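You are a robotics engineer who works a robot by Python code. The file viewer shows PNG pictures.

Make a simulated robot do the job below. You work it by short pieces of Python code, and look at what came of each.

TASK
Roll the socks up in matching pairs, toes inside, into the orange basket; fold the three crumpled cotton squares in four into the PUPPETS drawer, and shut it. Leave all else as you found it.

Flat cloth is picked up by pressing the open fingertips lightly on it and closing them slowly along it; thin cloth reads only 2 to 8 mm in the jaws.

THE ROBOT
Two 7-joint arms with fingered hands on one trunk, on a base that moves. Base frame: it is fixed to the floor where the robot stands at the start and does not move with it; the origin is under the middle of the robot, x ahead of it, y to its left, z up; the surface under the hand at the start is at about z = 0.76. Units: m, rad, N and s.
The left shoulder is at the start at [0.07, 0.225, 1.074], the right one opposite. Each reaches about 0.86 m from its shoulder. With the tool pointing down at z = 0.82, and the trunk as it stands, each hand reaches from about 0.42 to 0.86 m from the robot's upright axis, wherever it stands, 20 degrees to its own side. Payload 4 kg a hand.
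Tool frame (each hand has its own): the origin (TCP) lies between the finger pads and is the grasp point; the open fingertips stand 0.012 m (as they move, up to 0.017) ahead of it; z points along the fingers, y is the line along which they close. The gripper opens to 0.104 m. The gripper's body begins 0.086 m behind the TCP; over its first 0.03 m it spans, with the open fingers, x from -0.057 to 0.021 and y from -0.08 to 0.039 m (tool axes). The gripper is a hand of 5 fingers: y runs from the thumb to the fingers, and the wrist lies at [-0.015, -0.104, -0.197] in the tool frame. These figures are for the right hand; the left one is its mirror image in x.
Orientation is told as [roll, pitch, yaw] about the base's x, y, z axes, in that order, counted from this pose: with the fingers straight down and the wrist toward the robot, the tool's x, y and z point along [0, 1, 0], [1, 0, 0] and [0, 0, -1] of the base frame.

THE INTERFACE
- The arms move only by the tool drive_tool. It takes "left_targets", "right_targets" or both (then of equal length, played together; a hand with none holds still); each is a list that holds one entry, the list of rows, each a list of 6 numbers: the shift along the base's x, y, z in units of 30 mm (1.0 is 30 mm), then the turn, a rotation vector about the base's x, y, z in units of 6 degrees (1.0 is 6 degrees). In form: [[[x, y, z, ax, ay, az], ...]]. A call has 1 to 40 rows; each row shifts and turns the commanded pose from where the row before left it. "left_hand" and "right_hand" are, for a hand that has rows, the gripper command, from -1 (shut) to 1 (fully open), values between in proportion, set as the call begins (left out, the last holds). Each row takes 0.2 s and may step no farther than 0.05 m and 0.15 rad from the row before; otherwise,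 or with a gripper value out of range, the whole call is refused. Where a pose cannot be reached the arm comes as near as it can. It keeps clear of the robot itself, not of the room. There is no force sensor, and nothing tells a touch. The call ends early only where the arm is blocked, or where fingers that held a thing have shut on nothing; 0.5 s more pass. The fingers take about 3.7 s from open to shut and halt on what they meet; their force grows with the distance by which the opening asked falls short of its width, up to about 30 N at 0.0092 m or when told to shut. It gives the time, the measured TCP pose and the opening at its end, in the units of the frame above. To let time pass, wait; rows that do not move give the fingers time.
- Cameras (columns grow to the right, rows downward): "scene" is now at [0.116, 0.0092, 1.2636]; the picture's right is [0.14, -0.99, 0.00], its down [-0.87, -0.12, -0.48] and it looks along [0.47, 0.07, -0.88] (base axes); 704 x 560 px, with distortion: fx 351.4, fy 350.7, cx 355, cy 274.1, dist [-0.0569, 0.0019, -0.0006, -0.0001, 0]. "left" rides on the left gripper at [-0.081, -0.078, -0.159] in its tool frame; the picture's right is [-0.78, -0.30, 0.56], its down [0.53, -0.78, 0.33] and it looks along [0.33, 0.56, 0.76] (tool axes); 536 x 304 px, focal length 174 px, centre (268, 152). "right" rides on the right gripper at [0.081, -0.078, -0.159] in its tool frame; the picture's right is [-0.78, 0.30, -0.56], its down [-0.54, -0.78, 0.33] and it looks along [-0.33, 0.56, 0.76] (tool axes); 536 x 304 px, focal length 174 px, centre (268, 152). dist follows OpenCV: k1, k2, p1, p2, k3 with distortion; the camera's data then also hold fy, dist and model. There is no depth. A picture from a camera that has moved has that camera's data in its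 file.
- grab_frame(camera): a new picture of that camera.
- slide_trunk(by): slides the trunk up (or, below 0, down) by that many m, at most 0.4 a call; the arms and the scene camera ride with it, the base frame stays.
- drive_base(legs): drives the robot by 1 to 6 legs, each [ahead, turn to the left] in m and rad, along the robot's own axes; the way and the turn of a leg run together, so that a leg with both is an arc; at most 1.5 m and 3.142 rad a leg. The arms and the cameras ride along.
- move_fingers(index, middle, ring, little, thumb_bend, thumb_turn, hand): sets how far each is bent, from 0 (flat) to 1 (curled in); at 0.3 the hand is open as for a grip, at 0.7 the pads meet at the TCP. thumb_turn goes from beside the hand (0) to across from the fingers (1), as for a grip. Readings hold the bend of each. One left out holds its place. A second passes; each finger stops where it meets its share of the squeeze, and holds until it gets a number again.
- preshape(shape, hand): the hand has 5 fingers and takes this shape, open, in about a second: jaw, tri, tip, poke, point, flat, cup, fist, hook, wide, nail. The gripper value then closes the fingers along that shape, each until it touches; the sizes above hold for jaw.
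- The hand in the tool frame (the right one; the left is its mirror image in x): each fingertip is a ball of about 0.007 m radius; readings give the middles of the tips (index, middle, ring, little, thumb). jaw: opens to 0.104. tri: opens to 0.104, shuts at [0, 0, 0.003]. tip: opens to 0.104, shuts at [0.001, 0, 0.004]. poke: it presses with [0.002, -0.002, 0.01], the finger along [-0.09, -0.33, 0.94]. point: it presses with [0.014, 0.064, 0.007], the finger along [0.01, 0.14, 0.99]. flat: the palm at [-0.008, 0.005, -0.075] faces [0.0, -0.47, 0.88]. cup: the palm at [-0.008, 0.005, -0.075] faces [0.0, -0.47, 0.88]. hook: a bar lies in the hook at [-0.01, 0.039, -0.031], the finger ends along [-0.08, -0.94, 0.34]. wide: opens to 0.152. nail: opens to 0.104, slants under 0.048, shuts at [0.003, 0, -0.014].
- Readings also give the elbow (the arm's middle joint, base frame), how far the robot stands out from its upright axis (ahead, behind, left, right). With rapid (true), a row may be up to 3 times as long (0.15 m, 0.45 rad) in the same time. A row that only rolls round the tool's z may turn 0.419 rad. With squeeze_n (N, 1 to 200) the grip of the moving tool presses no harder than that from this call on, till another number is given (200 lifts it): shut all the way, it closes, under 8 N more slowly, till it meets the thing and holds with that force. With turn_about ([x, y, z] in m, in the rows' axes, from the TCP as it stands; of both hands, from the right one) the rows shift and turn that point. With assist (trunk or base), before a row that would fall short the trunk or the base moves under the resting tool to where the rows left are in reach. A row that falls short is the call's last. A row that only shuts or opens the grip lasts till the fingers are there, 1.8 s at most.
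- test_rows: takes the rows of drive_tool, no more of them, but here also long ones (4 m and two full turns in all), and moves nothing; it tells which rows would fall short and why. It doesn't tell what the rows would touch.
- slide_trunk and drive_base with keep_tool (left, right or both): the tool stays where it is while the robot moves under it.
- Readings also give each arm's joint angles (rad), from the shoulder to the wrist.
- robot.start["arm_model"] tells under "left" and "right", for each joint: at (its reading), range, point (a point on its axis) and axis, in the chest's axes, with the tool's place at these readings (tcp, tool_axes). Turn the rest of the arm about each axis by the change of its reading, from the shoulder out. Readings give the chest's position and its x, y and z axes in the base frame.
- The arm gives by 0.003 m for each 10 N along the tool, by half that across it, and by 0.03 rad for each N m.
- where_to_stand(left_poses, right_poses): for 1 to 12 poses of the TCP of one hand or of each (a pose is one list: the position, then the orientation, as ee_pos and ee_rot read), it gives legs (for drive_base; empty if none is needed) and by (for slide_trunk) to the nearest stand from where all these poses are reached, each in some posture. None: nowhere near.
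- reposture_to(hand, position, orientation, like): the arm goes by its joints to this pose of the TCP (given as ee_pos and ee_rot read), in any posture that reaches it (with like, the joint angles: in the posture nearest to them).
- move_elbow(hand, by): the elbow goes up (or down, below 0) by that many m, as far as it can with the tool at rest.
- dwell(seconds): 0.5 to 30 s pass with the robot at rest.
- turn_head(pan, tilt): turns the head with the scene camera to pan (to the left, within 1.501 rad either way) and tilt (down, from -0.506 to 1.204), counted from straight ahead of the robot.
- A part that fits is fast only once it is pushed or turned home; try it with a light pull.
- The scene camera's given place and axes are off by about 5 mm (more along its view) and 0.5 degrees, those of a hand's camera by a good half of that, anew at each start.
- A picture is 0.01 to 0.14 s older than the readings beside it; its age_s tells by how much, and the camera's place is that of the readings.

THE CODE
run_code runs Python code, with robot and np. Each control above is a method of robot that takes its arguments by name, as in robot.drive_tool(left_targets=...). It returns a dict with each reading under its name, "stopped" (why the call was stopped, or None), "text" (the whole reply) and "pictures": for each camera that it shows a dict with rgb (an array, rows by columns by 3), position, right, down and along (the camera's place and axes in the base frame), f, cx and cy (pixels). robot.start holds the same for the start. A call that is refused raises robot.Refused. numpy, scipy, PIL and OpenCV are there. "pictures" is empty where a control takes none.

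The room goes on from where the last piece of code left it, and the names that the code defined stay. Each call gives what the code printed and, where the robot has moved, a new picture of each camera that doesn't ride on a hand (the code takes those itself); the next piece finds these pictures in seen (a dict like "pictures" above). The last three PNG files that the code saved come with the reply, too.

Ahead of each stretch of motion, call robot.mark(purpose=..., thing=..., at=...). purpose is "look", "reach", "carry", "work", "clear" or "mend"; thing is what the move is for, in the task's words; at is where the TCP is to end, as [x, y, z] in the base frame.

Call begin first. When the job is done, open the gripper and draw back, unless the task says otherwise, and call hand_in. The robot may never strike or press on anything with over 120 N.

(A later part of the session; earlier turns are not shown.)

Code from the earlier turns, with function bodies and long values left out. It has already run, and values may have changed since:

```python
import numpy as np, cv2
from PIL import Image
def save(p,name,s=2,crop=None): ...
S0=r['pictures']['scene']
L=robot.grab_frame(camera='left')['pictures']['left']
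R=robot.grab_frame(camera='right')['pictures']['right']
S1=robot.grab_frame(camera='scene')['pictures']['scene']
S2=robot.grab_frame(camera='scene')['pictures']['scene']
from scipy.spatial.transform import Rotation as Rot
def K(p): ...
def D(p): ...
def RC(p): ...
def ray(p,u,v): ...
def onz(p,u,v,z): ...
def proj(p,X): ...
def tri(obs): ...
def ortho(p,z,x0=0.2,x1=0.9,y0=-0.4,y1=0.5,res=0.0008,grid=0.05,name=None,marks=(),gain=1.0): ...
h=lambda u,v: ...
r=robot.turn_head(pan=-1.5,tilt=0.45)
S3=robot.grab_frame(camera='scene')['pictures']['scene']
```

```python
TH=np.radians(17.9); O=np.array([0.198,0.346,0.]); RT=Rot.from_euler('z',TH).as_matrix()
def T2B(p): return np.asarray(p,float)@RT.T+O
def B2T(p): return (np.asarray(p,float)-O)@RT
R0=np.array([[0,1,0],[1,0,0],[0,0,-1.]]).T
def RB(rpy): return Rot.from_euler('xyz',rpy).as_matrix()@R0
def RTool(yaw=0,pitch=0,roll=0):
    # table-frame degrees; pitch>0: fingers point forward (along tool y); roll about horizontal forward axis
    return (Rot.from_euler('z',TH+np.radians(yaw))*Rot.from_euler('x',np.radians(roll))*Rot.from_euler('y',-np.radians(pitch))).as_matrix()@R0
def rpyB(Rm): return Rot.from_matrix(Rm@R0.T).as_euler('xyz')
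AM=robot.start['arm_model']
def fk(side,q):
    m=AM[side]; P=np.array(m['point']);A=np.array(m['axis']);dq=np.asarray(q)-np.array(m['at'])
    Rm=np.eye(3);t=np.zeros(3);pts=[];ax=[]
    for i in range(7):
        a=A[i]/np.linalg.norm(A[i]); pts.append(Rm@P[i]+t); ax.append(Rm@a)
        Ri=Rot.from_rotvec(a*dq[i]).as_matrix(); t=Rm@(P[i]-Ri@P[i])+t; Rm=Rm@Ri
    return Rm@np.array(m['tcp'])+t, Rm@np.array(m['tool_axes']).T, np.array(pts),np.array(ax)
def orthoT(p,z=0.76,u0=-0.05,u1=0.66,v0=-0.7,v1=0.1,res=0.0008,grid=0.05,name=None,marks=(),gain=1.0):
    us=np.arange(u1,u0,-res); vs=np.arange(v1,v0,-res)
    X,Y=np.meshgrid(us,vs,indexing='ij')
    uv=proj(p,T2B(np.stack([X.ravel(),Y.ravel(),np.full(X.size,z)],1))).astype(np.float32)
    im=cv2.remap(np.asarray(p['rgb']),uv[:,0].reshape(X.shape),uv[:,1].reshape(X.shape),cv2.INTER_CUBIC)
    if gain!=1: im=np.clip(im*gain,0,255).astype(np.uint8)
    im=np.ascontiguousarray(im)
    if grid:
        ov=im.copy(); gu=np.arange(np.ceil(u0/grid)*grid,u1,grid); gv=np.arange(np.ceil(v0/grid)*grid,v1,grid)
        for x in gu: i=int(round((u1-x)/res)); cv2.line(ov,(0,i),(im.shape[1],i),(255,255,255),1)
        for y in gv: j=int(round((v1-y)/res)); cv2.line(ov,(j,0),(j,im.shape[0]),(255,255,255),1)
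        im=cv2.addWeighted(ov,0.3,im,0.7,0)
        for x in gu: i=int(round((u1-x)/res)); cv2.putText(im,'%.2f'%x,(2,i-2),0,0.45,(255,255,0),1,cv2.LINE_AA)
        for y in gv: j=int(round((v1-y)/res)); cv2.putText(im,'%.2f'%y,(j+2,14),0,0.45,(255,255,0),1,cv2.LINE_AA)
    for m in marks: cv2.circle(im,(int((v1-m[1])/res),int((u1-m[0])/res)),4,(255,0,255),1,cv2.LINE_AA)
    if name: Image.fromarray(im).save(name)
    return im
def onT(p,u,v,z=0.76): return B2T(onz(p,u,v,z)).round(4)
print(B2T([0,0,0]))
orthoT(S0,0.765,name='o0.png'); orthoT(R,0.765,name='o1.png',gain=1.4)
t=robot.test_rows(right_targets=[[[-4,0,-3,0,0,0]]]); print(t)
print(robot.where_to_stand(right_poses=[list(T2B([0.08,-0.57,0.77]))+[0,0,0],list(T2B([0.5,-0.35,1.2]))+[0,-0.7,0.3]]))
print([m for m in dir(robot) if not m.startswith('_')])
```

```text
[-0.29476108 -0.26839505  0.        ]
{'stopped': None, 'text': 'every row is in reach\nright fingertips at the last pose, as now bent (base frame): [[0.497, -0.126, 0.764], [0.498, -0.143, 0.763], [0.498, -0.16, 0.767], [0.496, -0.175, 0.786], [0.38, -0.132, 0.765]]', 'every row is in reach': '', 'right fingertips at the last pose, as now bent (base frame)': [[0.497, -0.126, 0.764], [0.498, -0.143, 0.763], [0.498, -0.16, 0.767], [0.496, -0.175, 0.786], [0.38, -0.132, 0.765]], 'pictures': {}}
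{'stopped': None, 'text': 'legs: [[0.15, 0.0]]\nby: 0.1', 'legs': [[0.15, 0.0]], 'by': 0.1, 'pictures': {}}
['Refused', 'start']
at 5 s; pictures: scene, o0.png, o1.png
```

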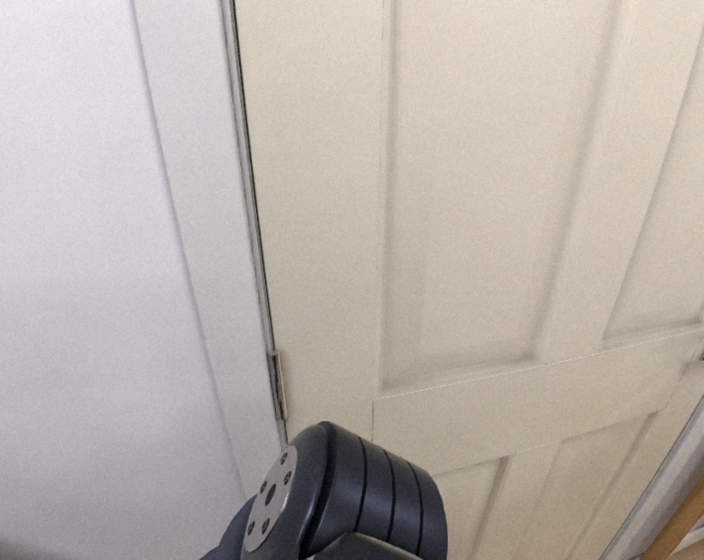

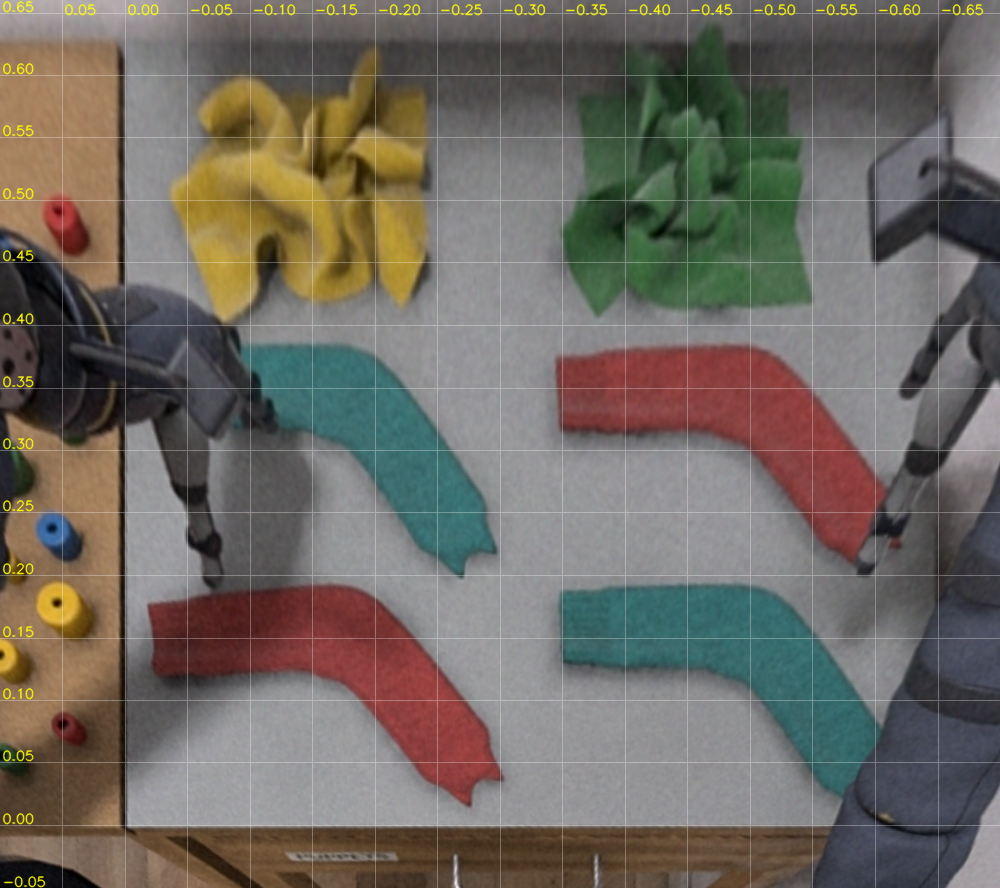

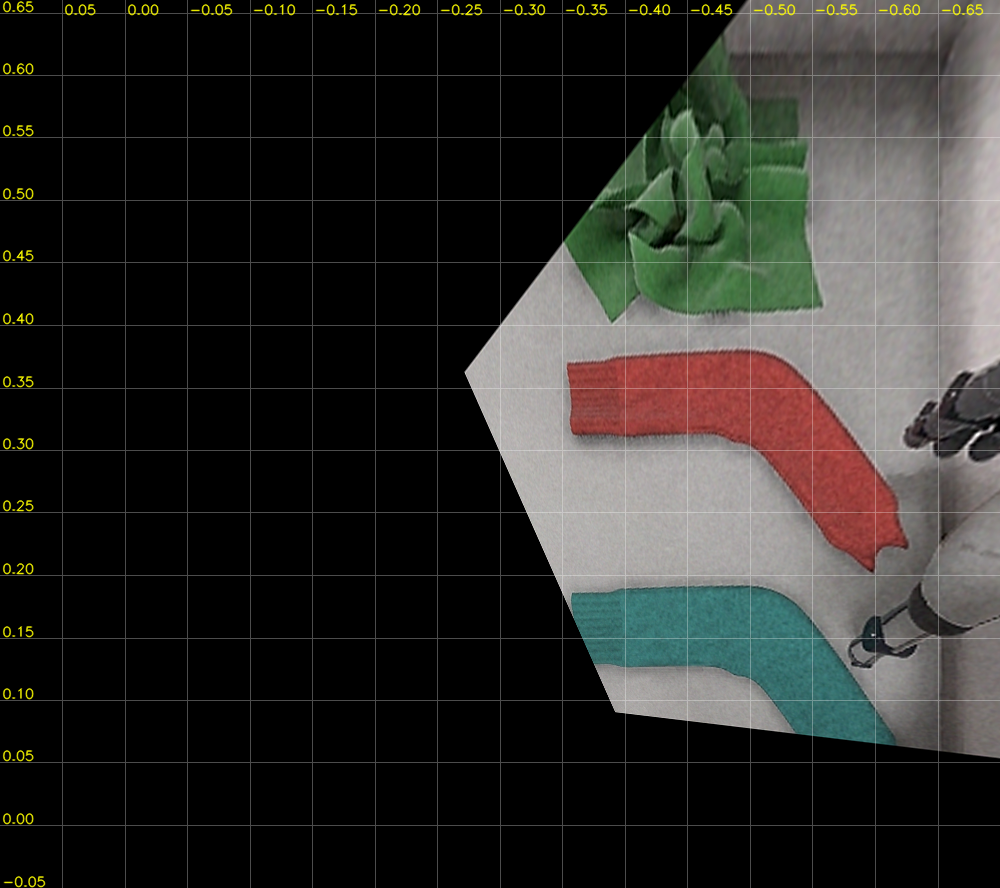

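```python
ST=robot.start
def tips(st,side): return np.array(st[side+'_ee_pos'])+np.array(st[side+'_fingertips'])@RB(st[side+'_ee_rot']).T
def zoom(p,c,w=40,s=6,pts=None,hh=None):
    hh=hh or w
    a=np.asarray(p['rgb']); x0=int(c[0]-w);y0=int(c[1]-hh)
    M=np.array([[s,0,-(x0)*s],[0,s,-(y0)*s]],float)
    im=cv2.warpAffine(a,M,(2*w*s,2*hh*s),flags=cv2.INTER_CUBIC)
    for x in range((x0//10+1)*10,x0+2*w,10):
        cv2.line(im,((x-x0)*s,0),((x-x0)*s,6),(255,255,0),1); cv2.putText(im,str(x),((x-x0)*s-12,18),0,0.35,(255,255,0),1,cv2.LINE_AA)
    for y in range((y0//10+1)*10,y0+2*hh,10):
        cv2.line(im,(0,(y-y0)*s),(6,(y-y0)*s),(255,255,0),1); cv2.putText(im,str(y),(8,(y-y0)*s+4),0,0.35,(255,255,0),1,cv2.LINE_AA)
    if pts is not None:
        for X in pts:
            q=proj(p,X)[0]; rr=0.007*p['f']/np.linalg.norm(X-p['position'])*s
            cv2.circle(im,(int((q[0]-x0)*s),int((q[1]-y0)*s)),int(rr),(0,255,0),1,cv2.LINE_AA)
    return im
tl=tips(ST,'left');tr=tips(ST,'right')
ims=[zoom(S0,proj(S0,tl.mean(0))[0]+[0,10],45,5,tl),zoom(S0,proj(S0,tr.mean(0))[0]+[0,10],45,5,tr),zoom(S1,proj(S1,tl.mean(0))[0]+[0,10],45,5,tl)]
ims2=[zoom(S2,proj(S2,tl.mean(0))[0]+[0,10],45,5,tl),zoom(S2,proj(S2,tr.mean(0))[0]+[0,10],45,5,tr),np.zeros_like(ims[0])]
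Image.fromarray(np.vstack([np.hstack(ims),np.hstack(ims2)])).save('a.png')
Image.fromarray(np.hstack([zoom(L,(270,195),60,5,tl,75),zoom(R,(270,195),60,5,tr,75)])).save('b.png')
```

```text
at 5 s; pictures: a.png, b.png
```

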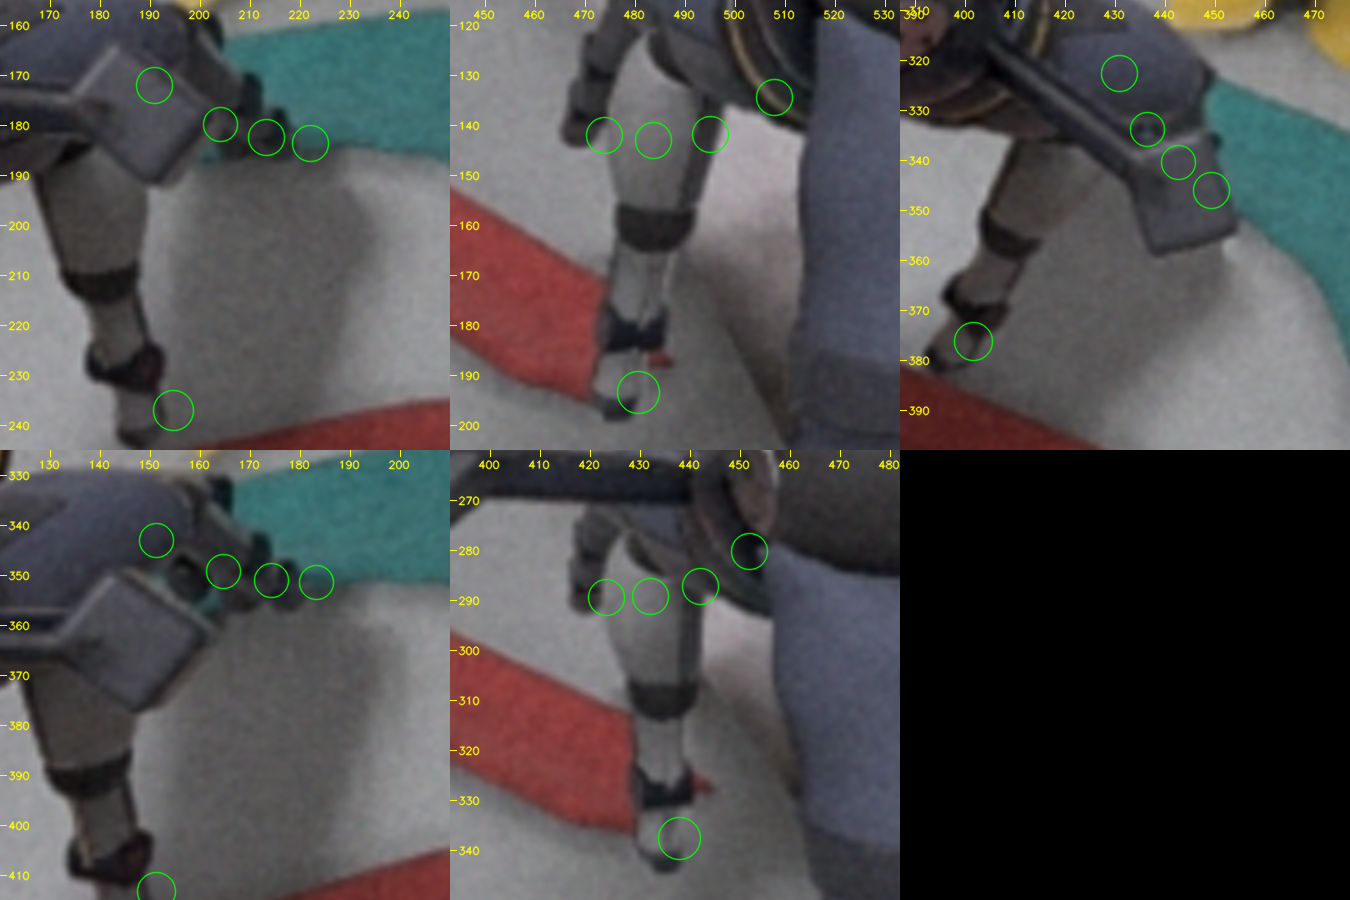

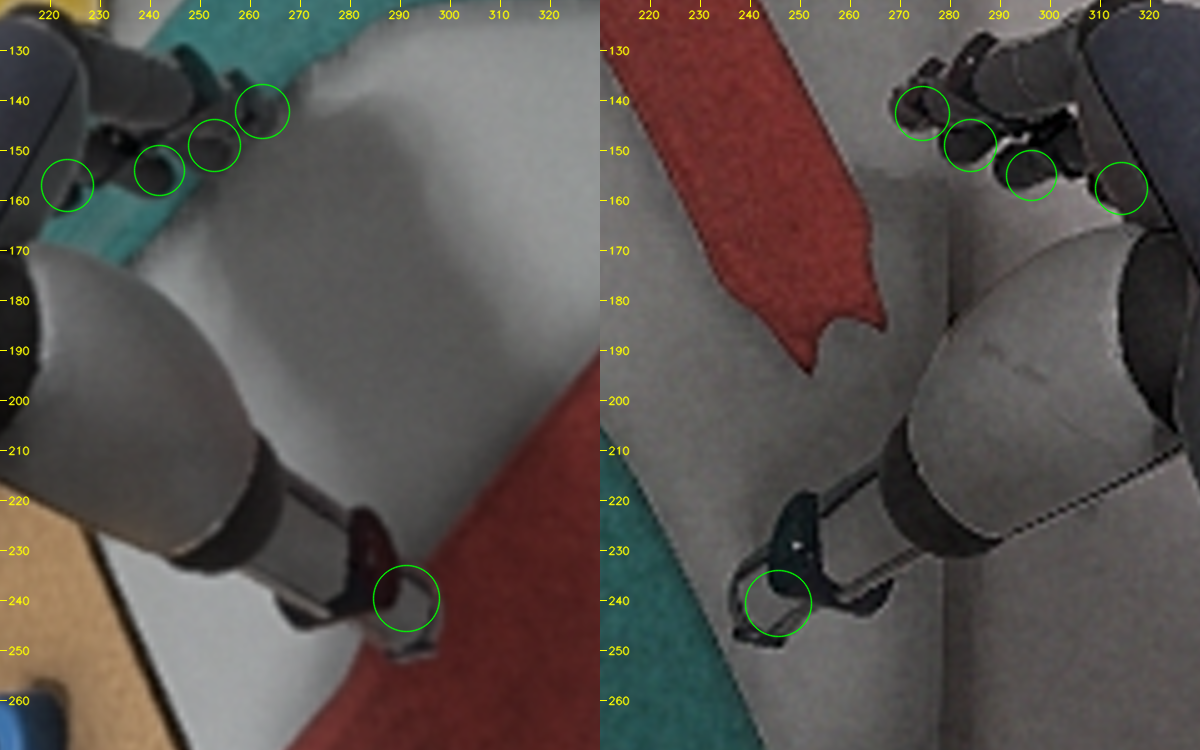

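```python
from scipy.optimize import least_squares
def corr(p,x):
    M=RC(p); q=dict(p); q['position']=np.asarray(p['position'])+M.T@x[:3]
    M2=Rot.from_rotvec(x[3:6]).as_matrix()@M
    q['right'],q['down'],q['along']=M2; return q
cams={'S0':(S0,0),'S1':(S1,0),'S2':(S2,0),'L':(L,1),'R':(R,2)}
known=[('S0',tl[4],(187.8,239)),('S0',tl[0],(215.7,183)),('S0',tr[0],(468.7,140.5)),('S0',tr[4],(476,194)),('S1',tl[4],(396.7,377.5)),('S2',tl[0],(177.5,351.5)),('S2',tr[0],(418.7,289)),('S2',tr[4],(434,338.5)),
('L',tl[0],(261,141.5)),('L',tl[1],(252,149)),('L',tl[2],(241,154)),('L',tl[4],(290,241)),('R',tr[0],(273,141.5)),('R',tr[1],(283,148.5)),('R',tr[2],(295,153.5)),('R',tr[4],(244,240.5))]
shared=[({'S0':h(634,425),'S1':h(1049,861),'S2':h(565,745),'L':h(819,149)},0.004),
({'S0':h(606,447),'S1':h(1009,864),'S2':h(536,772),'L':h(814,204)},0.004),
({'S0':h(847,247),'S1':h(1389,814),'S2':h(753,548),'R':h(487,170)},0.002),
({'S0':h(664,299),'S1':h(1140,756),'S2':h(587,616),'R':h(204,82),'L':h(670,42)},None),
({'S0':h(698,446),'S1':h(1106,932),'S2':h(630,761),'R':h(27,347),'L':h(975,79)},None),
({'S0':h(691,272),'S1':h(1181,743),'S2':h(611,586),'R':h(284,81),'L':h(663,9)},None),
({'S0':h(314,513),'S1':h(728,746),'S2':h(218,879),'L':h(529,551)},None),
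({'S0':h(883,133),'S2':h(773,448),'R':h(566,97)},0.0),
({'S0':h(335,192),'S1':h(889,512),'S2':h(269,538),'L':h(362,237)},0.0),
({'S0':(487.5,187.5),'S2':(445,328),'R':(267,186)},0.004),
({'S0':h(669,608),'S1':h(986,1090),'S2':h(614,951)},0.004),
({'S0':h(639,640),'S1':h(935,1096),'S2':h(583,995)},0.004),
({'S0':h(273,721),'S1':h(585,889)},0.0),
({'S1':h(877,305),'S2':h(72,338)},None)]
X0=[tri([(cams[k][0],*uv) for k,uv in s.items()])[0] for s,_ in shared]
def res(x):
    C={k:corr(p,x[6*i:6*i+6]) for k,(p,i) in cams.items()}; r=[]
    r+=list(x[:3]/[.005,.005,.008])+list(x[3:6]/.009)
    for i in (1,2): r+=list(x[6*i:6*i+3]/.003)+list(x[6*i+3:6*i+6]/.005)
    for k,X,uv in known: r+=list((proj(C[k],X)[0]-uv)/0.8)
    P=x[19:].reshape(-1,3)
    for (s,dz),X in zip(shared,P):
        for k,uv in s.items(): r+=list((proj(C[k],X)[0]-uv)/0.7)
        if dz is not None: r.append((X[2]-x[18]-dz)/0.002)
    return np.array(r)
sol=least_squares(res,np.r_[np.zeros(18),0.76,np.ravel(X0)],loss='soft_l1')
print(sol.x[:18].reshape(3,6).round(4),sol.x[18],np.sqrt(np.mean(sol.fun**2)))
print(sol.x[19:].reshape(-1,3).round(4))
CX={'scene':sol.x[:6],'left':sol.x[6:12],'right':sol.x[12:18]}
def snap(c='scene'): return corr(robot.grab_frame(camera=c)['pictures'][c],CX[c])
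S0c,S1c,S2c=[corr(p,CX['scene']) for p in (S0,S1,S2)];Lc=corr(L,CX['left']);Rc=corr(R,CX['right'])
zt=sol.x[18]
for nm,(u,v) in [('FL',(273,721)),('front R',(1010,600)),('BL',(335,192)),('corner',(883,133))]: print(nm,onz(S0c,*h(u,v),zt).round(4))
```

```text
[[ 0.0038 -0.0005  0.0055  0.0001 -0.0072 -0.0049]
 [ 0.0013 -0.0003  0.0011 -0.0005 -0.0003  0.003 ]
 [ 0.0016  0.0007  0.0012  0.0017 -0.0007 -0.005 ]] 0.7566929253517097 0.5700041041300443
[[ 0.5013  0.1218  0.7614]
 [ 0.475   0.1426  0.7602]
 [ 0.7743 -0.0588  0.7583]
 [ 0.6615  0.1219  0.7619]
 [ 0.4857  0.0628  0.7614]
 [ 0.7107  0.1022  0.7569]
 [ 0.3756  0.3724  0.763 ]
 [ 0.9984 -0.0969  0.7569]
 [ 0.7988  0.5331  0.7566]
 [ 0.6035 -0.1856  0.7608]
 [ 0.3302  0.0625  0.7611]
 [ 0.3021  0.0814  0.7608]
 [ 0.2042  0.3397  0.7562]
 [ 0.6178  0.4619  1.0934]]
FL [0.204  0.338  0.7567]
front R [ 0.3741 -0.2019  0.7567]
BL [0.8007 0.5344 0.7567]
corner [ 0.9985 -0.0971  0.7567]
at 5 s; pictures: none, as the robot has not moved
```

```python
TH=np.radians(17.6); O=np.array([0.204,0.339,0.]); RT=Rot.from_euler('z',TH).as_matrix(); ZT=0.757
ST=r  # latest readings
CMD={s:(np.array(ST[s+'_ee_pos'],float),RB(ST[s+'_ee_rot'])) for s in ('left','right')}
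def upd(r,reset=False):
    global ST
    ST=r
    if reset:
        for s in CMD: CMD[s]=(np.array(r[s+'_ee_pos'],float),RB(r[s+'_ee_rot']))
    return r
def ypr(Rm):
    # inverse of RTool
    e=Rot.from_matrix(RT.T@Rm@R0.T).as_euler('ZXY',degrees=True); return np.array([e[0],-e[2],e[1]])
def rep(r=None,sides=('left','right')):
    r=r or ST
    if r.get('stopped'): print('STOPPED',r['stopped'])
    for s in sides:
        p=np.array(r[s+'_ee_pos'])
        print(s,'T',B2T(p).round(4),'ypr',ypr(RB(r[s+'_ee_rot'])).round(1),'err',(RT.T@(p-CMD[s][0])*1000).round(1),'gap',r[s+'_finger_gap'],'elb',B2T(r[s+'_elbow']).round(3),'q',r[s+'_joint angles'])
    print('t',r['time_s'],'chest',r['chest position'])
def P(u,v,z,yaw=0,pitch=0,roll=0): return (T2B([u,v,z]),RTool(yaw,pitch,roll))
from scipy.spatial.transform import Slerp
def chest(st=None,dz=0):
    st=st or ST
    return np.array(st['chest position'])+[0,0,dz],np.array(st['chest axes']).T
def ikpath(side,poses,q0=None,ch=None):
    c,A=ch or chest(); q=np.array(ST[side+'_joint angles'] if q0 is None else q0,float); out=[]
    rng=np.array(AM[side]['range'])
    for p,Rm in poses:
        pc=A.T@(p-c); Rc_=A.T@Rm
        for it in range(30):
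            t,Rr,pts,ax=fk(side,q)
            e=np.r_[pc-t,Rot.from_matrix(Rc_@Rr.T).as_rotvec()]
            if np.abs(e).max()<1e-4: break
            J=np.vstack([np.cross(ax,t-pts).T,ax.T])
            dq=J.T@np.linalg.solve(J@J.T+1e-5*np.eye(6),e); dq*=min(1,0.2/np.abs(dq).max())
            q=np.clip(q+dq,rng[:,0],rng[:,1])
        out.append((q.copy(),B2T(A@pts[3]+c),B2T(A@pts[5]+c),np.abs(e).max()))
    return out
def interp(a,b,n):
    rv=Rot.from_matrix(b[1]@a[1].T).as_rotvec()
    return [(a[0]+(b[0]-a[0])*k/n,Rot.from_rotvec(rv*k/n).as_matrix()@a[1]) for k in range(1,n+1)]
def nrows(a,b,step=0.035,astep=0.12):
    return max(1,int(np.ceil(max(np.linalg.norm(b[0]-a[0])/step,Rot.from_matrix(b[1]@a[1].T).magnitude()/astep)-1e-6)))
def plan(left=None,right=None,step=0.035,astep=0.12,ns=None,start=None):
    W={s:w for s,w in (('left',left),('right',right)) if w is not None}
    cur={s:(start or CMD)[s] for s in W}; out={s:[] for s in W}
    for i in range(len(next(iter(W.values())))):
        st_=step[i] if isinstance(step,(list,tuple)) else step
        n=max(nrows(cur[s],W[s][i],st_,astep) for s in W)
        if ns and ns[i]: n=max(ns[i],max(nrows(cur[s],W[s][i],0.049,0.148) for s in W))
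        for s in W: out[s]+=interp(cur[s],W[s][i],n); cur[s]=W[s][i]
    return out
def torows(a,poses):
    rows=[]
    for b in poses:
        rows.append([float(x) for x in np.r_[(b[0]-a[0])/0.03,Rot.from_matrix(b[1]@a[1].T).as_rotvec()/np.radians(6)]]); a=b
    return rows
def play(pl,lh=None,rh=None,quiet=False,**kw):
    n=len(next(iter(pl.values())))
    for i in range(0,n,40):
        a={s+'_targets':[torows(CMD[s],pl[s][i:i+40])] for s in pl}
        if lh is not None: a['left_hand']=float(lh)
        if rh is not None: a['right_hand']=float(rh)
        r=upd(robot.drive_tool(**a,**kw))
        for s in pl: CMD[s]=pl[s][i:i+40][-1]
        if r['stopped']:
            rep(r,list(pl)); print(r['text'][:600]); upd(r,True); raise RuntimeError('stopped')
    if not quiet: rep(r,list(pl))
    return r
def go(left=None,right=None,lh=None,rh=None,step=0.035,astep=0.12,ns=None,quiet=False,**kw):
    return play(plan(left,right,step,astep,ns),lh,rh,quiet,**kw)
def sim(pl,ch=None,every=4):
    for s in pl:
        o=ikpath(s,pl[s],ch=ch)
        for k in list(range(0,len(o)-1,every))+[len(o)-1]: print(s,k,o[k][0].round(2),'elb',o[k][1].round(3),'wr',o[k][2].round(3),'err %.4f'%o[k][3])
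def test(pl):
    t=robot.test_rows(**{s+'_targets':[torows(CMD[s],pl[s][:40])] for s in pl}); print('\n'.join(l for l in t['text'].split('\n') if 'fingertips' not in l))
def G(gap): return float(np.clip(gap/0.104*2-1,-1,1))
def mark(p,t,at): robot.mark(purpose=p,thing=t,at=[round(float(x),3) for x in (at[0] if isinstance(at,tuple) else at)])
rep()
st={s:(CMD[s][0]+[0,0,0.12],CMD[s][1]) for s in CMD}
pl=plan(left=[P(0.16,-0.375,0.81,-60)],right=[P(0.10,-0.555,0.81,0)],start=st)
sim(pl,chest(dz=0.12))
orthoT(S0c,0.763,name='o0.png',u1=0.45,res=0.0006)
```

```text
left T [ 0.2257 -0.1074  0.8061] ypr [-17.6  -0.    0. ] err [0. 0. 0.] gap 0.1037 elb [-0.049  0.121  0.829] q [0.124, 0.71, 0.016, 2.29, 0.611, -1.635, 0.436]
right T [ 0.1957 -0.5561  0.8566] ypr [-17.6  -0.    0. ] err [0. 0. 0.] gap 0.1037 elb [-0.104 -0.551  0.812] q [0.599, -0.007, -0.244, 1.951, -0.019, -1.906, 0.237]
t 5.1 chest [0.0001, 0.0001, 1.074]
left 0 [ 0.14  0.68 -0.08  2.29  0.58 -1.6   0.41] elb [-0.046  0.111  0.942] wr [ 0.127 -0.084  1.11 ] err 0.0000
left 4 [ 0.24  0.52 -0.42  2.18  0.48 -1.48  0.27] elb [-0.032  0.054  0.916] wr [ 0.12  -0.176  1.059] err 0.0000
left 8 [ 0.36  0.32 -0.68  1.93  0.46 -1.33  0.07] elb [-0.015 -0.018  0.902] wr [ 0.121 -0.277  1.007] err 0.0000
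right 0 [ 0.53  0.01 -0.24  1.99  0.01 -1.87  0.21] elb [-0.122 -0.552  0.92 ] wr [ 0.081 -0.542  1.155] err 0.0000
right 4 [ 0.28  0.1  -0.22  2.08  0.11 -1.68  0.11] elb [-0.202 -0.557  0.883] wr [ 0.037 -0.556  1.081] err 0.0000
right 8 [ 0.05  0.19 -0.19  2.09  0.23 -1.44 -0.01] elb [-0.283 -0.563  0.87 ] wr [-0.004 -0.57   1.007] err 0.0000
at 5 s; pictures: o0.png
```

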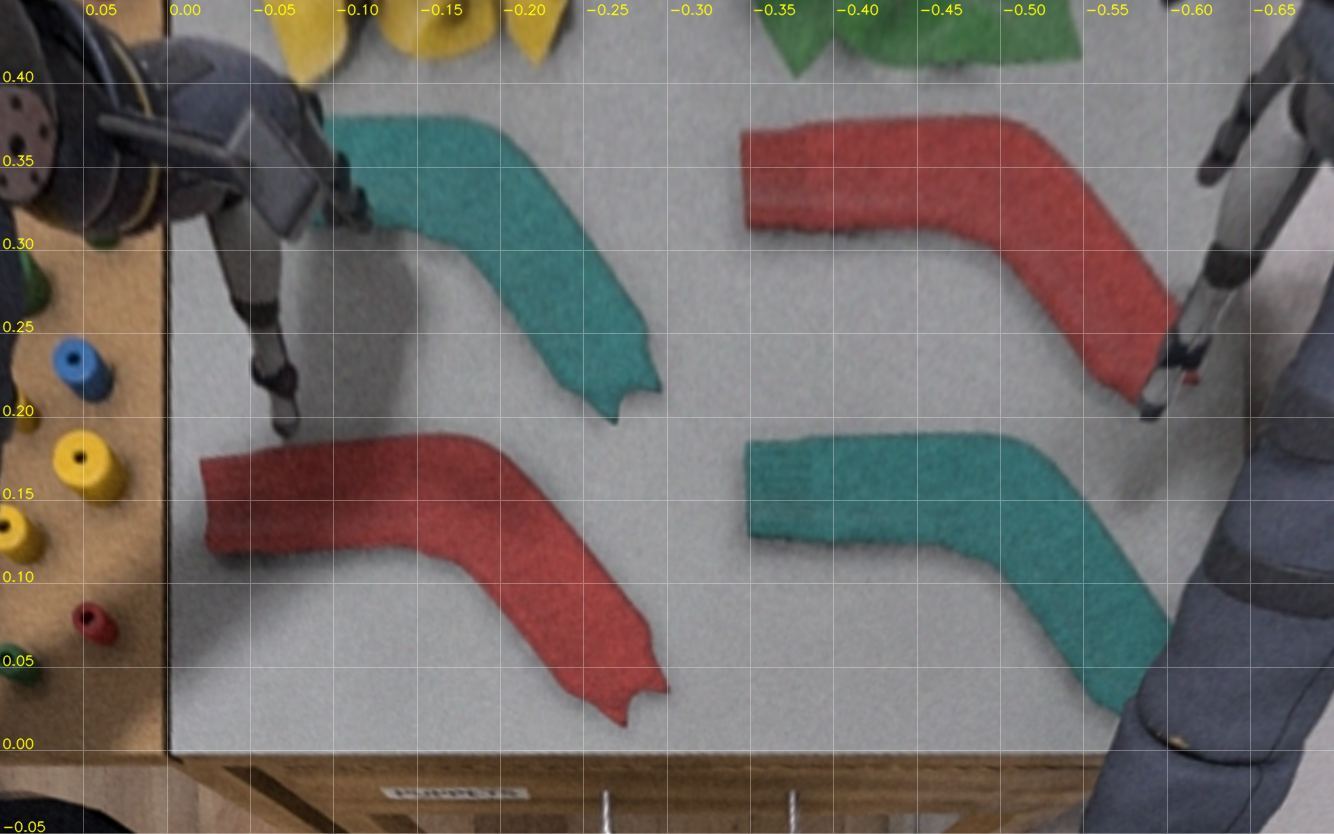

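```python
mark('reach','socks',T2B([0.23,-0.40,0.97]))
upd(robot.slide_trunk(by=0.12),True); rep()
upd(robot.drive_base(legs=[[0.0,0.307]]),True); rep(); print(ST['robot x, y, heading'])
upd(robot.turn_head(pan=-0.08,tilt=0.95),True)
S=snap(); orthoT(S,0.763,name='o0.png')
print(ST['robot x, y, heading'],ST['stands out'])
```

```text
left T [ 0.2258 -0.1076  0.925 ] ypr [-17.6  -0.1   0. ] err [0. 0. 0.] gap 0.1037 elb [-0.05   0.122  0.948] q [0.12, 0.71, 0.014, 2.29, 0.609, -1.634, 0.435]
right T [ 0.1963 -0.5565  0.9762] ypr [-17.6  -0.    0. ] err [0. 0. 0.] gap 0.1037 elb [-0.104 -0.551  0.933] q [0.597, -0.009, -0.243, 1.95, -0.021, -1.904, 0.236]
t 7.1 chest [0.0006, 0.0001, 1.1943]
left T [0.1547 0.0431 0.9263] ypr [-0.  -0.1  0. ] err [0. 0. 0.] gap 0.1037 elb [-0.177  0.179  0.949] q [0.122, 0.71, 0.016, 2.29, 0.613, -1.634, 0.435]
right T [ 0.2623 -0.3934  0.9764] ypr [ 0.1 -0.   0. ] err [0. 0. 0.] gap 0.1037 elb [-0.025 -0.479  0.933] q [0.599, -0.009, -0.244, 1.95, -0.021, -1.904, 0.236]
t 8.7 chest [0.0006, -0.0005, 1.1943]
[-0.0018, 0.0022, 0.307]
[-0.0018, 0.0022, 0.307] [0.64, 0.27, 0.52, 0.31]
at 11 s; pictures: scene, o0.png
```

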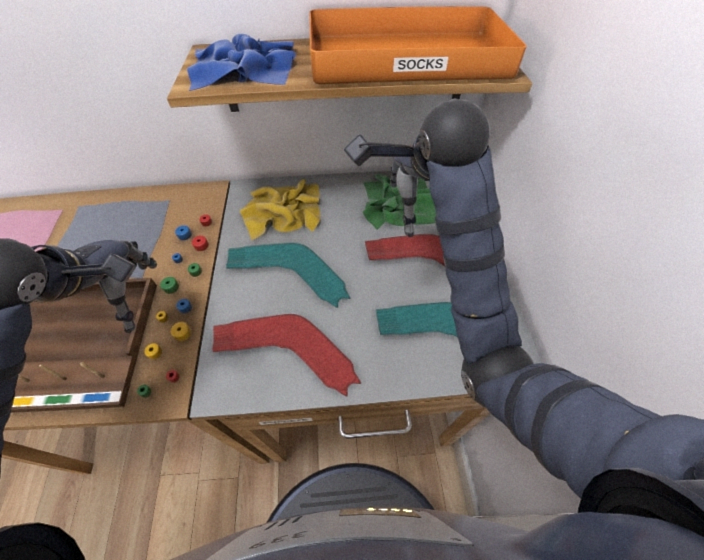

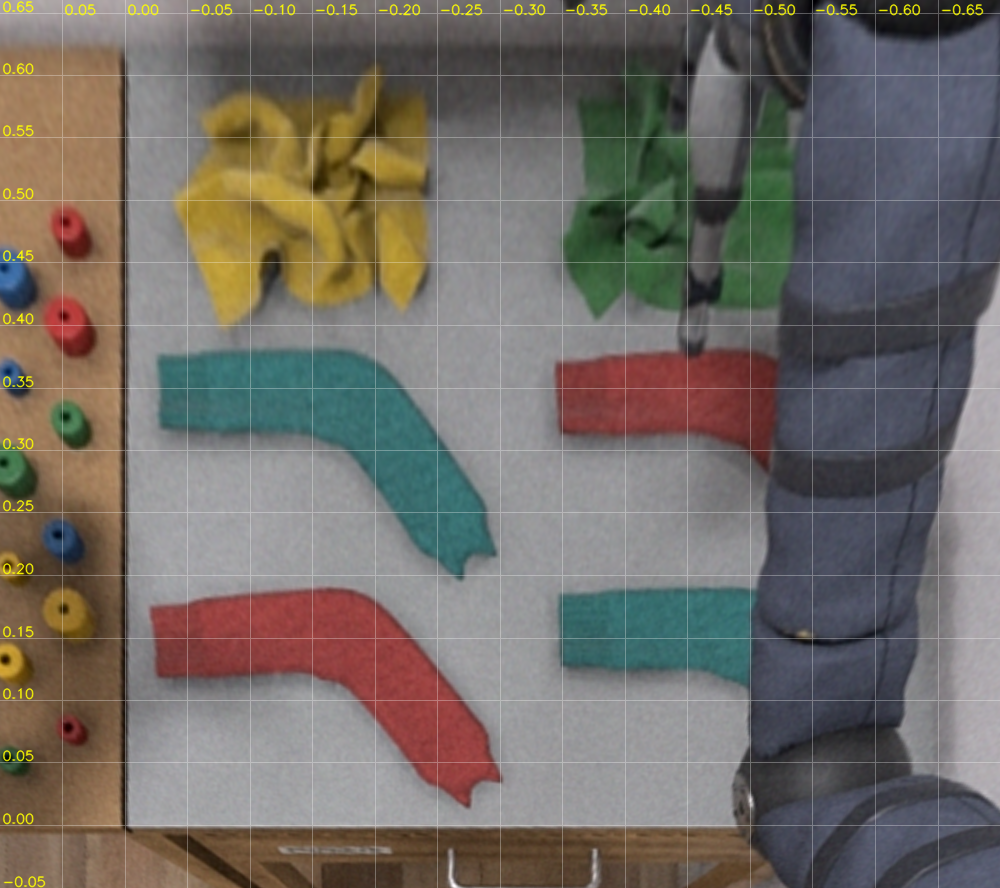

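```python
pl=plan(left=[P(0.150,-0.385,0.81,-70)],right=[P(0.078,-0.565,0.81,0)])
sim(pl); test(pl)
mark('reach','teal sock',P(0.150,-0.385,0.77))
play(pl,lh=G(0.05),rh=G(0.05))
print(ST['left_fingertips'],ST['right_fingertips'],ST['right_bend'])
Lc=snap('left');Rc=snap('right')
Image.fromarray(np.vstack([cv2.resize(Lc['rgb'],None,fx=2,fy=2,interpolation=cv2.INTER_CUBIC),cv2.resize(Rc['rgb'],None,fx=2,fy=2,interpolation=cv2.INTER_CUBIC)])).save('h.png')
a=orthoT(Lc,0.763,u0=-0.02,u1=0.3,v0=-0.68,v1=-0.28,res=0.0006,marks=B2T(tips(ST,'left')));b=orthoT(Rc,0.763,u0=-0.02,u1=0.3,v0=-0.68,v1=-0.28,res=0.0006,marks=B2T(tips(ST,'right')),gain=1.3)
Image.fromarray(np.hstack([a,b])).save('o1.png')
```

```text
left 0 [ 0.15  0.68 -0.08  2.3   0.6  -1.62  0.41] elb [-0.169  0.17   0.943] wr [0.052 0.035 1.115] err 0.0000
left 4 [ 0.28  0.52 -0.43  2.24  0.53 -1.54  0.27] elb [-0.13  0.12  0.92] wr [ 0.067 -0.061  1.079] err 0.0000
left 8 [ 0.41  0.3  -0.72  2.01  0.52 -1.43  0.06] elb [-0.086  0.05   0.908] wr [ 0.093 -0.165  1.043] err 0.0000
left 12 [ 0.56  0.05 -0.91  1.62  0.63 -1.28 -0.22] elb [-0.042 -0.037  0.921] wr [ 0.128 -0.282  1.007] err 0.0000
right 0 [ 0.54  0.02 -0.23  2.01 -0.01 -1.9   0.22] elb [-0.041 -0.488  0.921] wr [ 0.144 -0.421  1.161] err 0.0000
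right 4 [ 0.27  0.12 -0.12  2.2   0.07 -1.82  0.17] elb [-0.12  -0.525  0.884] wr [ 0.087 -0.474  1.11 ] err 0.0000
right 8 [-0.03  0.21  0.05  2.32  0.19 -1.64  0.11] elb [-0.216 -0.556  0.871] wr [ 0.03  -0.527  1.058] err 0.0000
right 12 [-0.33  0.25  0.25  2.33  0.35 -1.38  0.  ] elb [-0.313 -0.573  0.887] wr [-0.026 -0.58   1.007] err 0.0000
every row is in reach
STOPPED stopped in row 9 (right hand): the arm was blocked; the commanded pose is now the measured one
left T [ 0.1517 -0.1923  0.8629] ypr [-38.6  -0.1   0.1] err [  1.7 192.7  52.9] gap 0.0497 elb [-0.105  0.084  0.912] q [0.356, 0.407, -0.602, 2.135, 0.511, -1.491, 0.168]
right T [ 0.1608 -0.4852  0.8864] ypr [-0.   0.1 -0.1] err [82.8 79.8 76.4] gap 0.0499 elb [-0.165 -0.601  0.89 ] q [0.136, 0.365, -0.145, 2.278, 0.243, -1.698, 0.342]
t 12.8 chest [-0.001, 0.0013, 1.194]
time_s: 12.8
left_ee_pos: [0.4067, 0.2016, 0.8629]
left_ee_rot: [0.002, 0.002, -0.367]
left_finger_gap: 0.0497
left_shape: jaw
left_bend: [0.51, 0.51, 0.51, 0.51, 0.51, 1.0]
left_fingertips: [[-0.0057, 0.0323, 0.0031], [0.0112, 0.033, 0.0024], [0.027, 0.0319, 0.0001], [0.0426, 0.0352, -0.0124], [0.0001, -0.0328, 0.0021]]
left_joint angles: [0.356, 0.407, -0.602, 2.135, 0.511, -1.491, 0.168]
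left_elbow: [0.079, 0.387, 0.912]
right_ee_pos: [0.504, -0.0749, 0.8864]
right_ee_rot: [-0.002, -0.002, 0.307]
right_finger_gap: 0.0499
right_shape: jaw
right_bend: [0.51, 0.51, 0.51, 0.51, 0.5, 1.0]
right_
Traceback (most recent call last):
  File "code12", line 5, in <module>
    play(pl,lh=G(0.05),rh=G(0.05))
    ~~~~^^^^^^^^^^^^^^^^^^^^^^^^^^
  File "code10", line 68, in play
    rep(r,list(pl)); print(r['text'][:600]); upd(r,True); raise RuntimeError('stopped')
                                                          ^^^^^^^^^^^^^^^^^^^^^^^^^^^^^
RuntimeError: stopped
at 13 s; pictures: scene
```

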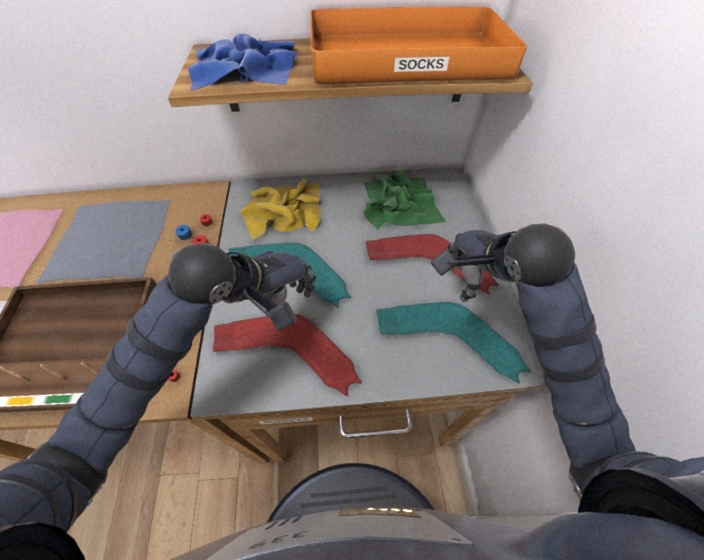

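```python
def height(p,base,top,z0):
    b=onz(p,*base,z0); o,d=ray(p,*top); t=np.dot(b[:2]-o[:2],d[:2])/np.dot(d[:2],d[:2]); return B2T(b).round(3),round((o+t*d)[2],3)
for b,t in [((360,625),(346,580)),((405,652),(389,606)),((452,683),(437,634))]: print(height(S1c,h(*b),h(*t),0.77))
def swivel(side,q):
    t,Rr,pts,ax=fk(side,q); s,e,w=pts[1],pts[3],pts[5]; n=(w-s)/np.linalg.norm(w-s)
    d=np.array([0,0,-1.]);d-=n*(d@n);d/=np.linalg.norm(d); o=np.cross(n,d)*(1 if side=='left' else -1)
    return round(float(np.degrees(np.arctan2((e-s)@o,(e-s)@d))),1)
for s in ('left','right'): print(s,swivel(s,AM[s]['at']),swivel(s,ST[s+'_joint angles']))
print(ST['stands out'],ST['robot x, y, heading'])
S=snap(); save(S,'a.png',3,(0,170,360,440))
```

```text
(array([0.08 , 0.395, 0.77 ]), np.float64(0.832))
(array([0.082, 0.319, 0.77 ]), np.float64(0.834))
(array([0.081, 0.244, 0.77 ]), np.float64(0.837))
left 41.6 33.1
right 7.5 23.4
[0.52, 0.27, 0.42, 0.4] [-0.0018, 0.0022, 0.307]
at 13 s; pictures: a.png
```

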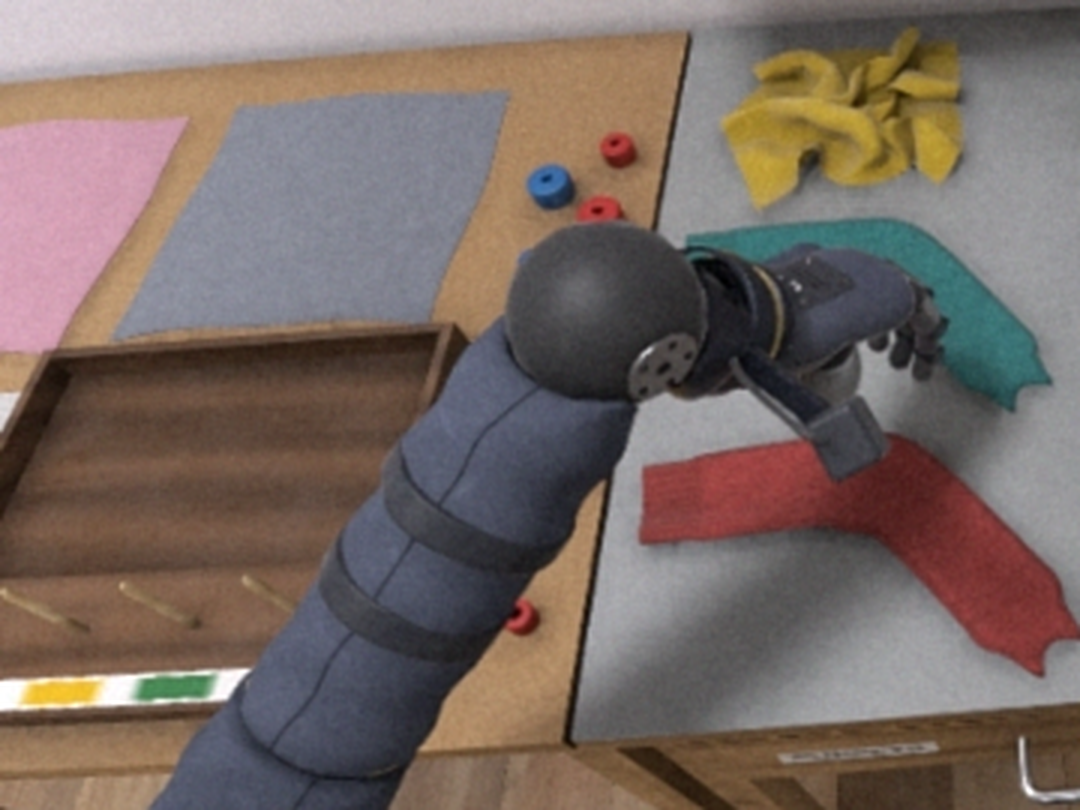

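```python
X,e=tri([(S1c,*h(389,606)),(S,41.3,365.3)]); print(B2T(X),e)
X2,e2=tri([(S1c,*h(437,634)),(S,82.3,363.3)]); print(B2T(X2),e2)
def base(): 
    x,y,a=ST['robot x, y, heading']; return B2T([x,y,0])[:2].round(4),round(float(np.degrees(a-TH)),2)
if max(X[2],X2[2])<0.843:
    mark('mend','stand clear of the wall for the socks',T2B([0.15,-0.21,0.863]))
    upd(robot.drive_base(legs=[[0,1.571],[0.18,0]]),True); rep(); print(base())
    if not ST['stopped']:
        upd(robot.drive_base(legs=[[0,np.radians(-25-base()[1])]]),True); rep(); print(base(),ST['stands out'])
```

```text
[-0.05369311 -0.0048939   1.1048    ] [0.0117, 0.0117]
[-0.06674135 -0.06223249  1.1309    ] [0.0129, 0.0129]
at 13 s; pictures: none, as the robot has not moved
```

```python
a=height(S,(65.3,377.3),(41.3,365.3),0.77); b=height(S,(28.5,379),(1,367),0.77); print(a,b)
if max(a[1],b[1])<0.843:
    mark('mend','stand clear of the wall for the socks',T2B([0.15,-0.21,0.863]))
    upd(robot.drive_base(legs=[[0,1.571],[0.18,0]]),True); rep(); print(base())
    if not ST['stopped']:
        upd(robot.drive_base(legs=[[0,np.radians(-25-base()[1])]]),True); rep(); print(base(),ST['stands out'])
```

```text
(array([0.082, 0.244, 0.77 ]), np.float64(0.832)) (array([0.082, 0.316, 0.77 ]), np.float64(0.834))
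left T [-0.3647  0.3676  0.8619] ypr [51.4 -0.3  0.1] err [0. 0. 0.] gap 0.0497 elb [-0.642  0.11   0.911] q [0.354, 0.407, -0.602, 2.135, 0.511, -1.492, 0.168]
right T [-0.0712  0.3769  0.8853] ypr [89.9 -0.   0. ] err [0. 0. 0.] gap 0.0499 elb [0.043 0.049 0.89 ] q [0.136, 0.365, -0.145, 2.276, 0.241, -1.698, 0.344]
t 18.4 chest [-0.0545, 0.1723, 1.194]
(array([-0.296 , -0.0813]), 89.94)
left T [ 0.1369 -0.2177  0.8624] ypr [-64.6  -0.3   0.1] err [0. 0. 0.] gap 0.0497 elb [0.028 0.143 0.912] q [0.356, 0.408, -0.602, 2.135, 0.513, -1.491, 0.168]
right T [ 0.0163 -0.4853  0.8858] ypr [-26.  -0.   0.] err [0. 0. 0.] gap 0.0499 elb [-0.328 -0.445  0.89 ] q [0.138, 0.363, -0.147, 2.276, 0.241, -1.698, 0.344]
t 23.7 chest [-0.054, 0.1711, 1.194]
(array([-0.2999, -0.0806]), -26.14) [0.52, 0.27, 0.42, 0.41]
at 24 s; pictures: scene
```

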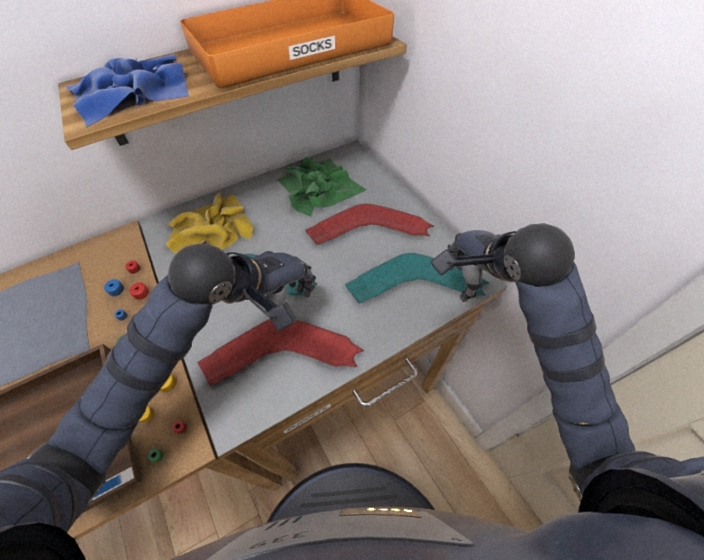

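```python
LOG=[]
def sw(): print('swivel',[swivel(s,ST[s+'_joint angles']) for s in ('left','right')])
def hands(name='h.png',s=2,which=('left','right')):
    global Lc,Rc
    ims=[]
    if 'left' in which: Lc=snap('left'); ims.append(Lc['rgb'])
    if 'right' in which: Rc=snap('right'); ims.append(np.clip(Rc['rgb']*1.25,0,255).astype(np.uint8))
    Image.fromarray(np.vstack([cv2.resize(np.asarray(i),None,fx=s,fy=s,interpolation=cv2.INTER_CUBIC) for i in ims])).save(name)
pl=plan(left=[P(0.150,-0.385,0.80,-70)],right=[P(0.078,-0.565,0.80,-5)],step=0.025)
sim(pl,every=20); test(pl)
mark('reach','teal sock',P(0.150,-0.385,0.77))
play(pl); sw()
Lc=snap('left');Rc=snap('right')
a=orthoT(Lc,0.763,u0=-0.02,u1=0.3,v0=-0.68,v1=-0.28,res=0.0006,marks=B2T(tips(ST,'left')));b=orthoT(Rc,0.763,u0=-0.02,u1=0.3,v0=-0.68,v1=-0.28,res=0.0006,marks=B2T(tips(ST,'right')),gain=1.3)
Image.fromarray(np.hstack([a,b])).save('o1.png')
```

```text
left 0 [ 0.38  0.36 -0.64  2.07  0.49 -1.47  0.16] elb [0.03  0.126 0.91 ] wr [ 0.108 -0.138  1.052] err 0.0000
left 7 [ 0.57  0.04 -0.79  1.5   0.4  -1.22  0.06] elb [0.035 0.005 0.923] wr [ 0.128 -0.282  0.997] err 0.0000
right 0 [ 0.14  0.38 -0.13  2.22  0.29 -1.63  0.29] elb [-0.33  -0.45   0.892] wr [-0.078 -0.468  1.072] err 0.0000
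right 7 [ 0.25  0.47 -0.14  1.74  0.62 -1.26 -0.16] elb [-0.315 -0.488  0.913] wr [-0.027 -0.571  0.997] err 0.0000
every row is in reach
left T [ 0.1502 -0.3848  0.8004] ypr [-70.3  -0.    0.1] err [0.2 0.2 0.4] gap 0.0497 elb [0.046 0.01  0.929] q [0.602, 0.07, -0.841, 1.499, 0.433, -1.206, 0.105]
right T [ 0.0789 -0.5647  0.8007] ypr [-5.   0.1 -0.1] err [0.9 0.3 0.7] gap 0.0499 elb [-0.314 -0.488  0.913] q [0.251, 0.471, -0.138, 1.737, 0.62, -1.262, -0.157]
t 25.9 chest [-0.0543, 0.1712, 1.1939]
swivel [30.1, 31.6]
at 26 s; pictures: scene, o1.png
```

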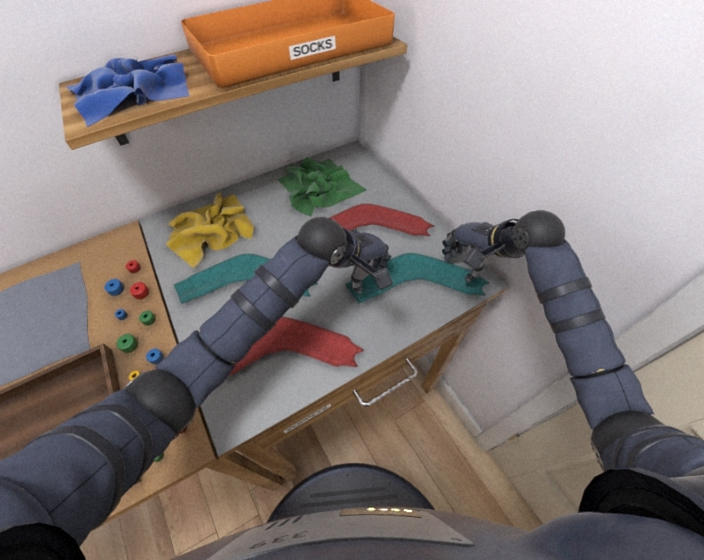

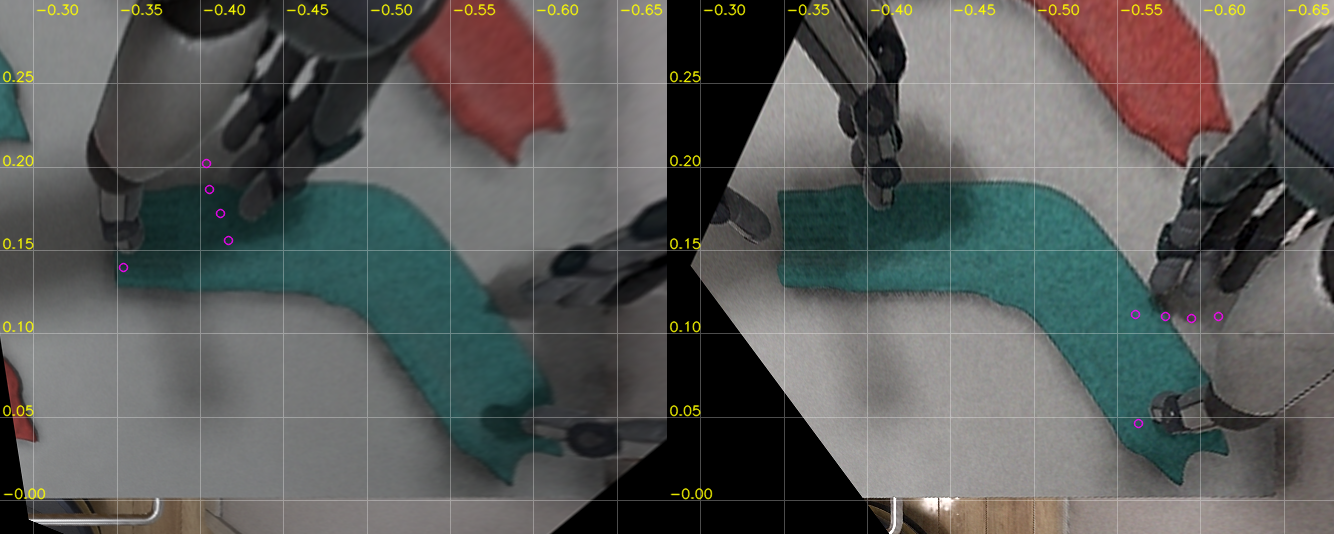

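```python
go(left=[P(0.155,-0.39,0.778,-75),P(0.155,-0.39,0.768,-75)],right=[P(0.070,-0.566,0.778,3),P(0.070,-0.566,0.768,3)],step=[0.012,0.005],astep=0.08)
print(ST['left_fingertips'],ST['right_fingertips'],ST['left_bend'],ST['right_bend'])
print(B2T(tips(ST,'left')).round(4),B2T(tips(ST,'right')).round(4))
hands()
```

```text
left T [ 0.1555 -0.3896  0.7728] ypr [-74.9   0.2   0.2] err [0.5 0.4 4.8] gap 0.0499 elb [0.048 0.008 0.931] q [0.611, 0.066, -0.857, 1.384, 0.508, -1.103, -0.023]
right T [ 0.0706 -0.5662  0.7729] ypr [ 3.2  0.5 -0.3] err [ 0.6 -0.2  4.9] gap 0.0499 elb [-0.326 -0.494  0.916] q [0.229, 0.506, -0.154, 1.653, 0.752, -1.176, -0.353]
t 27.2 chest [-0.0558, 0.1717, 1.1943]
[[-0.0057, 0.0323, 0.0031], [0.0112, 0.033, 0.0024], [0.027, 0.0319, 0.0001], [0.0426, 0.0352, -0.0124], [0.0007, -0.0323, 0.0035]] [[0.0062, 0.032, 0.0043], [-0.0112, 0.032, 0.0043], [-0.0272, 0.0322, 0.0001], [-0.0433, 0.0351, -0.0119], [-0.0009, -0.0325, 0.0038]] [0.51, 0.51, 0.51, 0.51, 0.51, 1.0] [0.51, 0.51, 0.51, 0.51, 0.51, 1.0]
[[ 0.1584 -0.4223  0.7698]
 [ 0.1749 -0.4186  0.7705]
 [ 0.1898 -0.4134  0.7729]
 [ 0.2057 -0.4125  0.7854]
 [ 0.1477 -0.3583  0.7692]] [[ 0.1022 -0.5583  0.7689]
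 [ 0.1032 -0.5757  0.7689]
 [ 0.1043 -0.5916  0.7732]
 [ 0.1079 -0.6075  0.7853]
 [ 0.0382 -0.569   0.7688]]
at 27 s; pictures: scene, h.png
```

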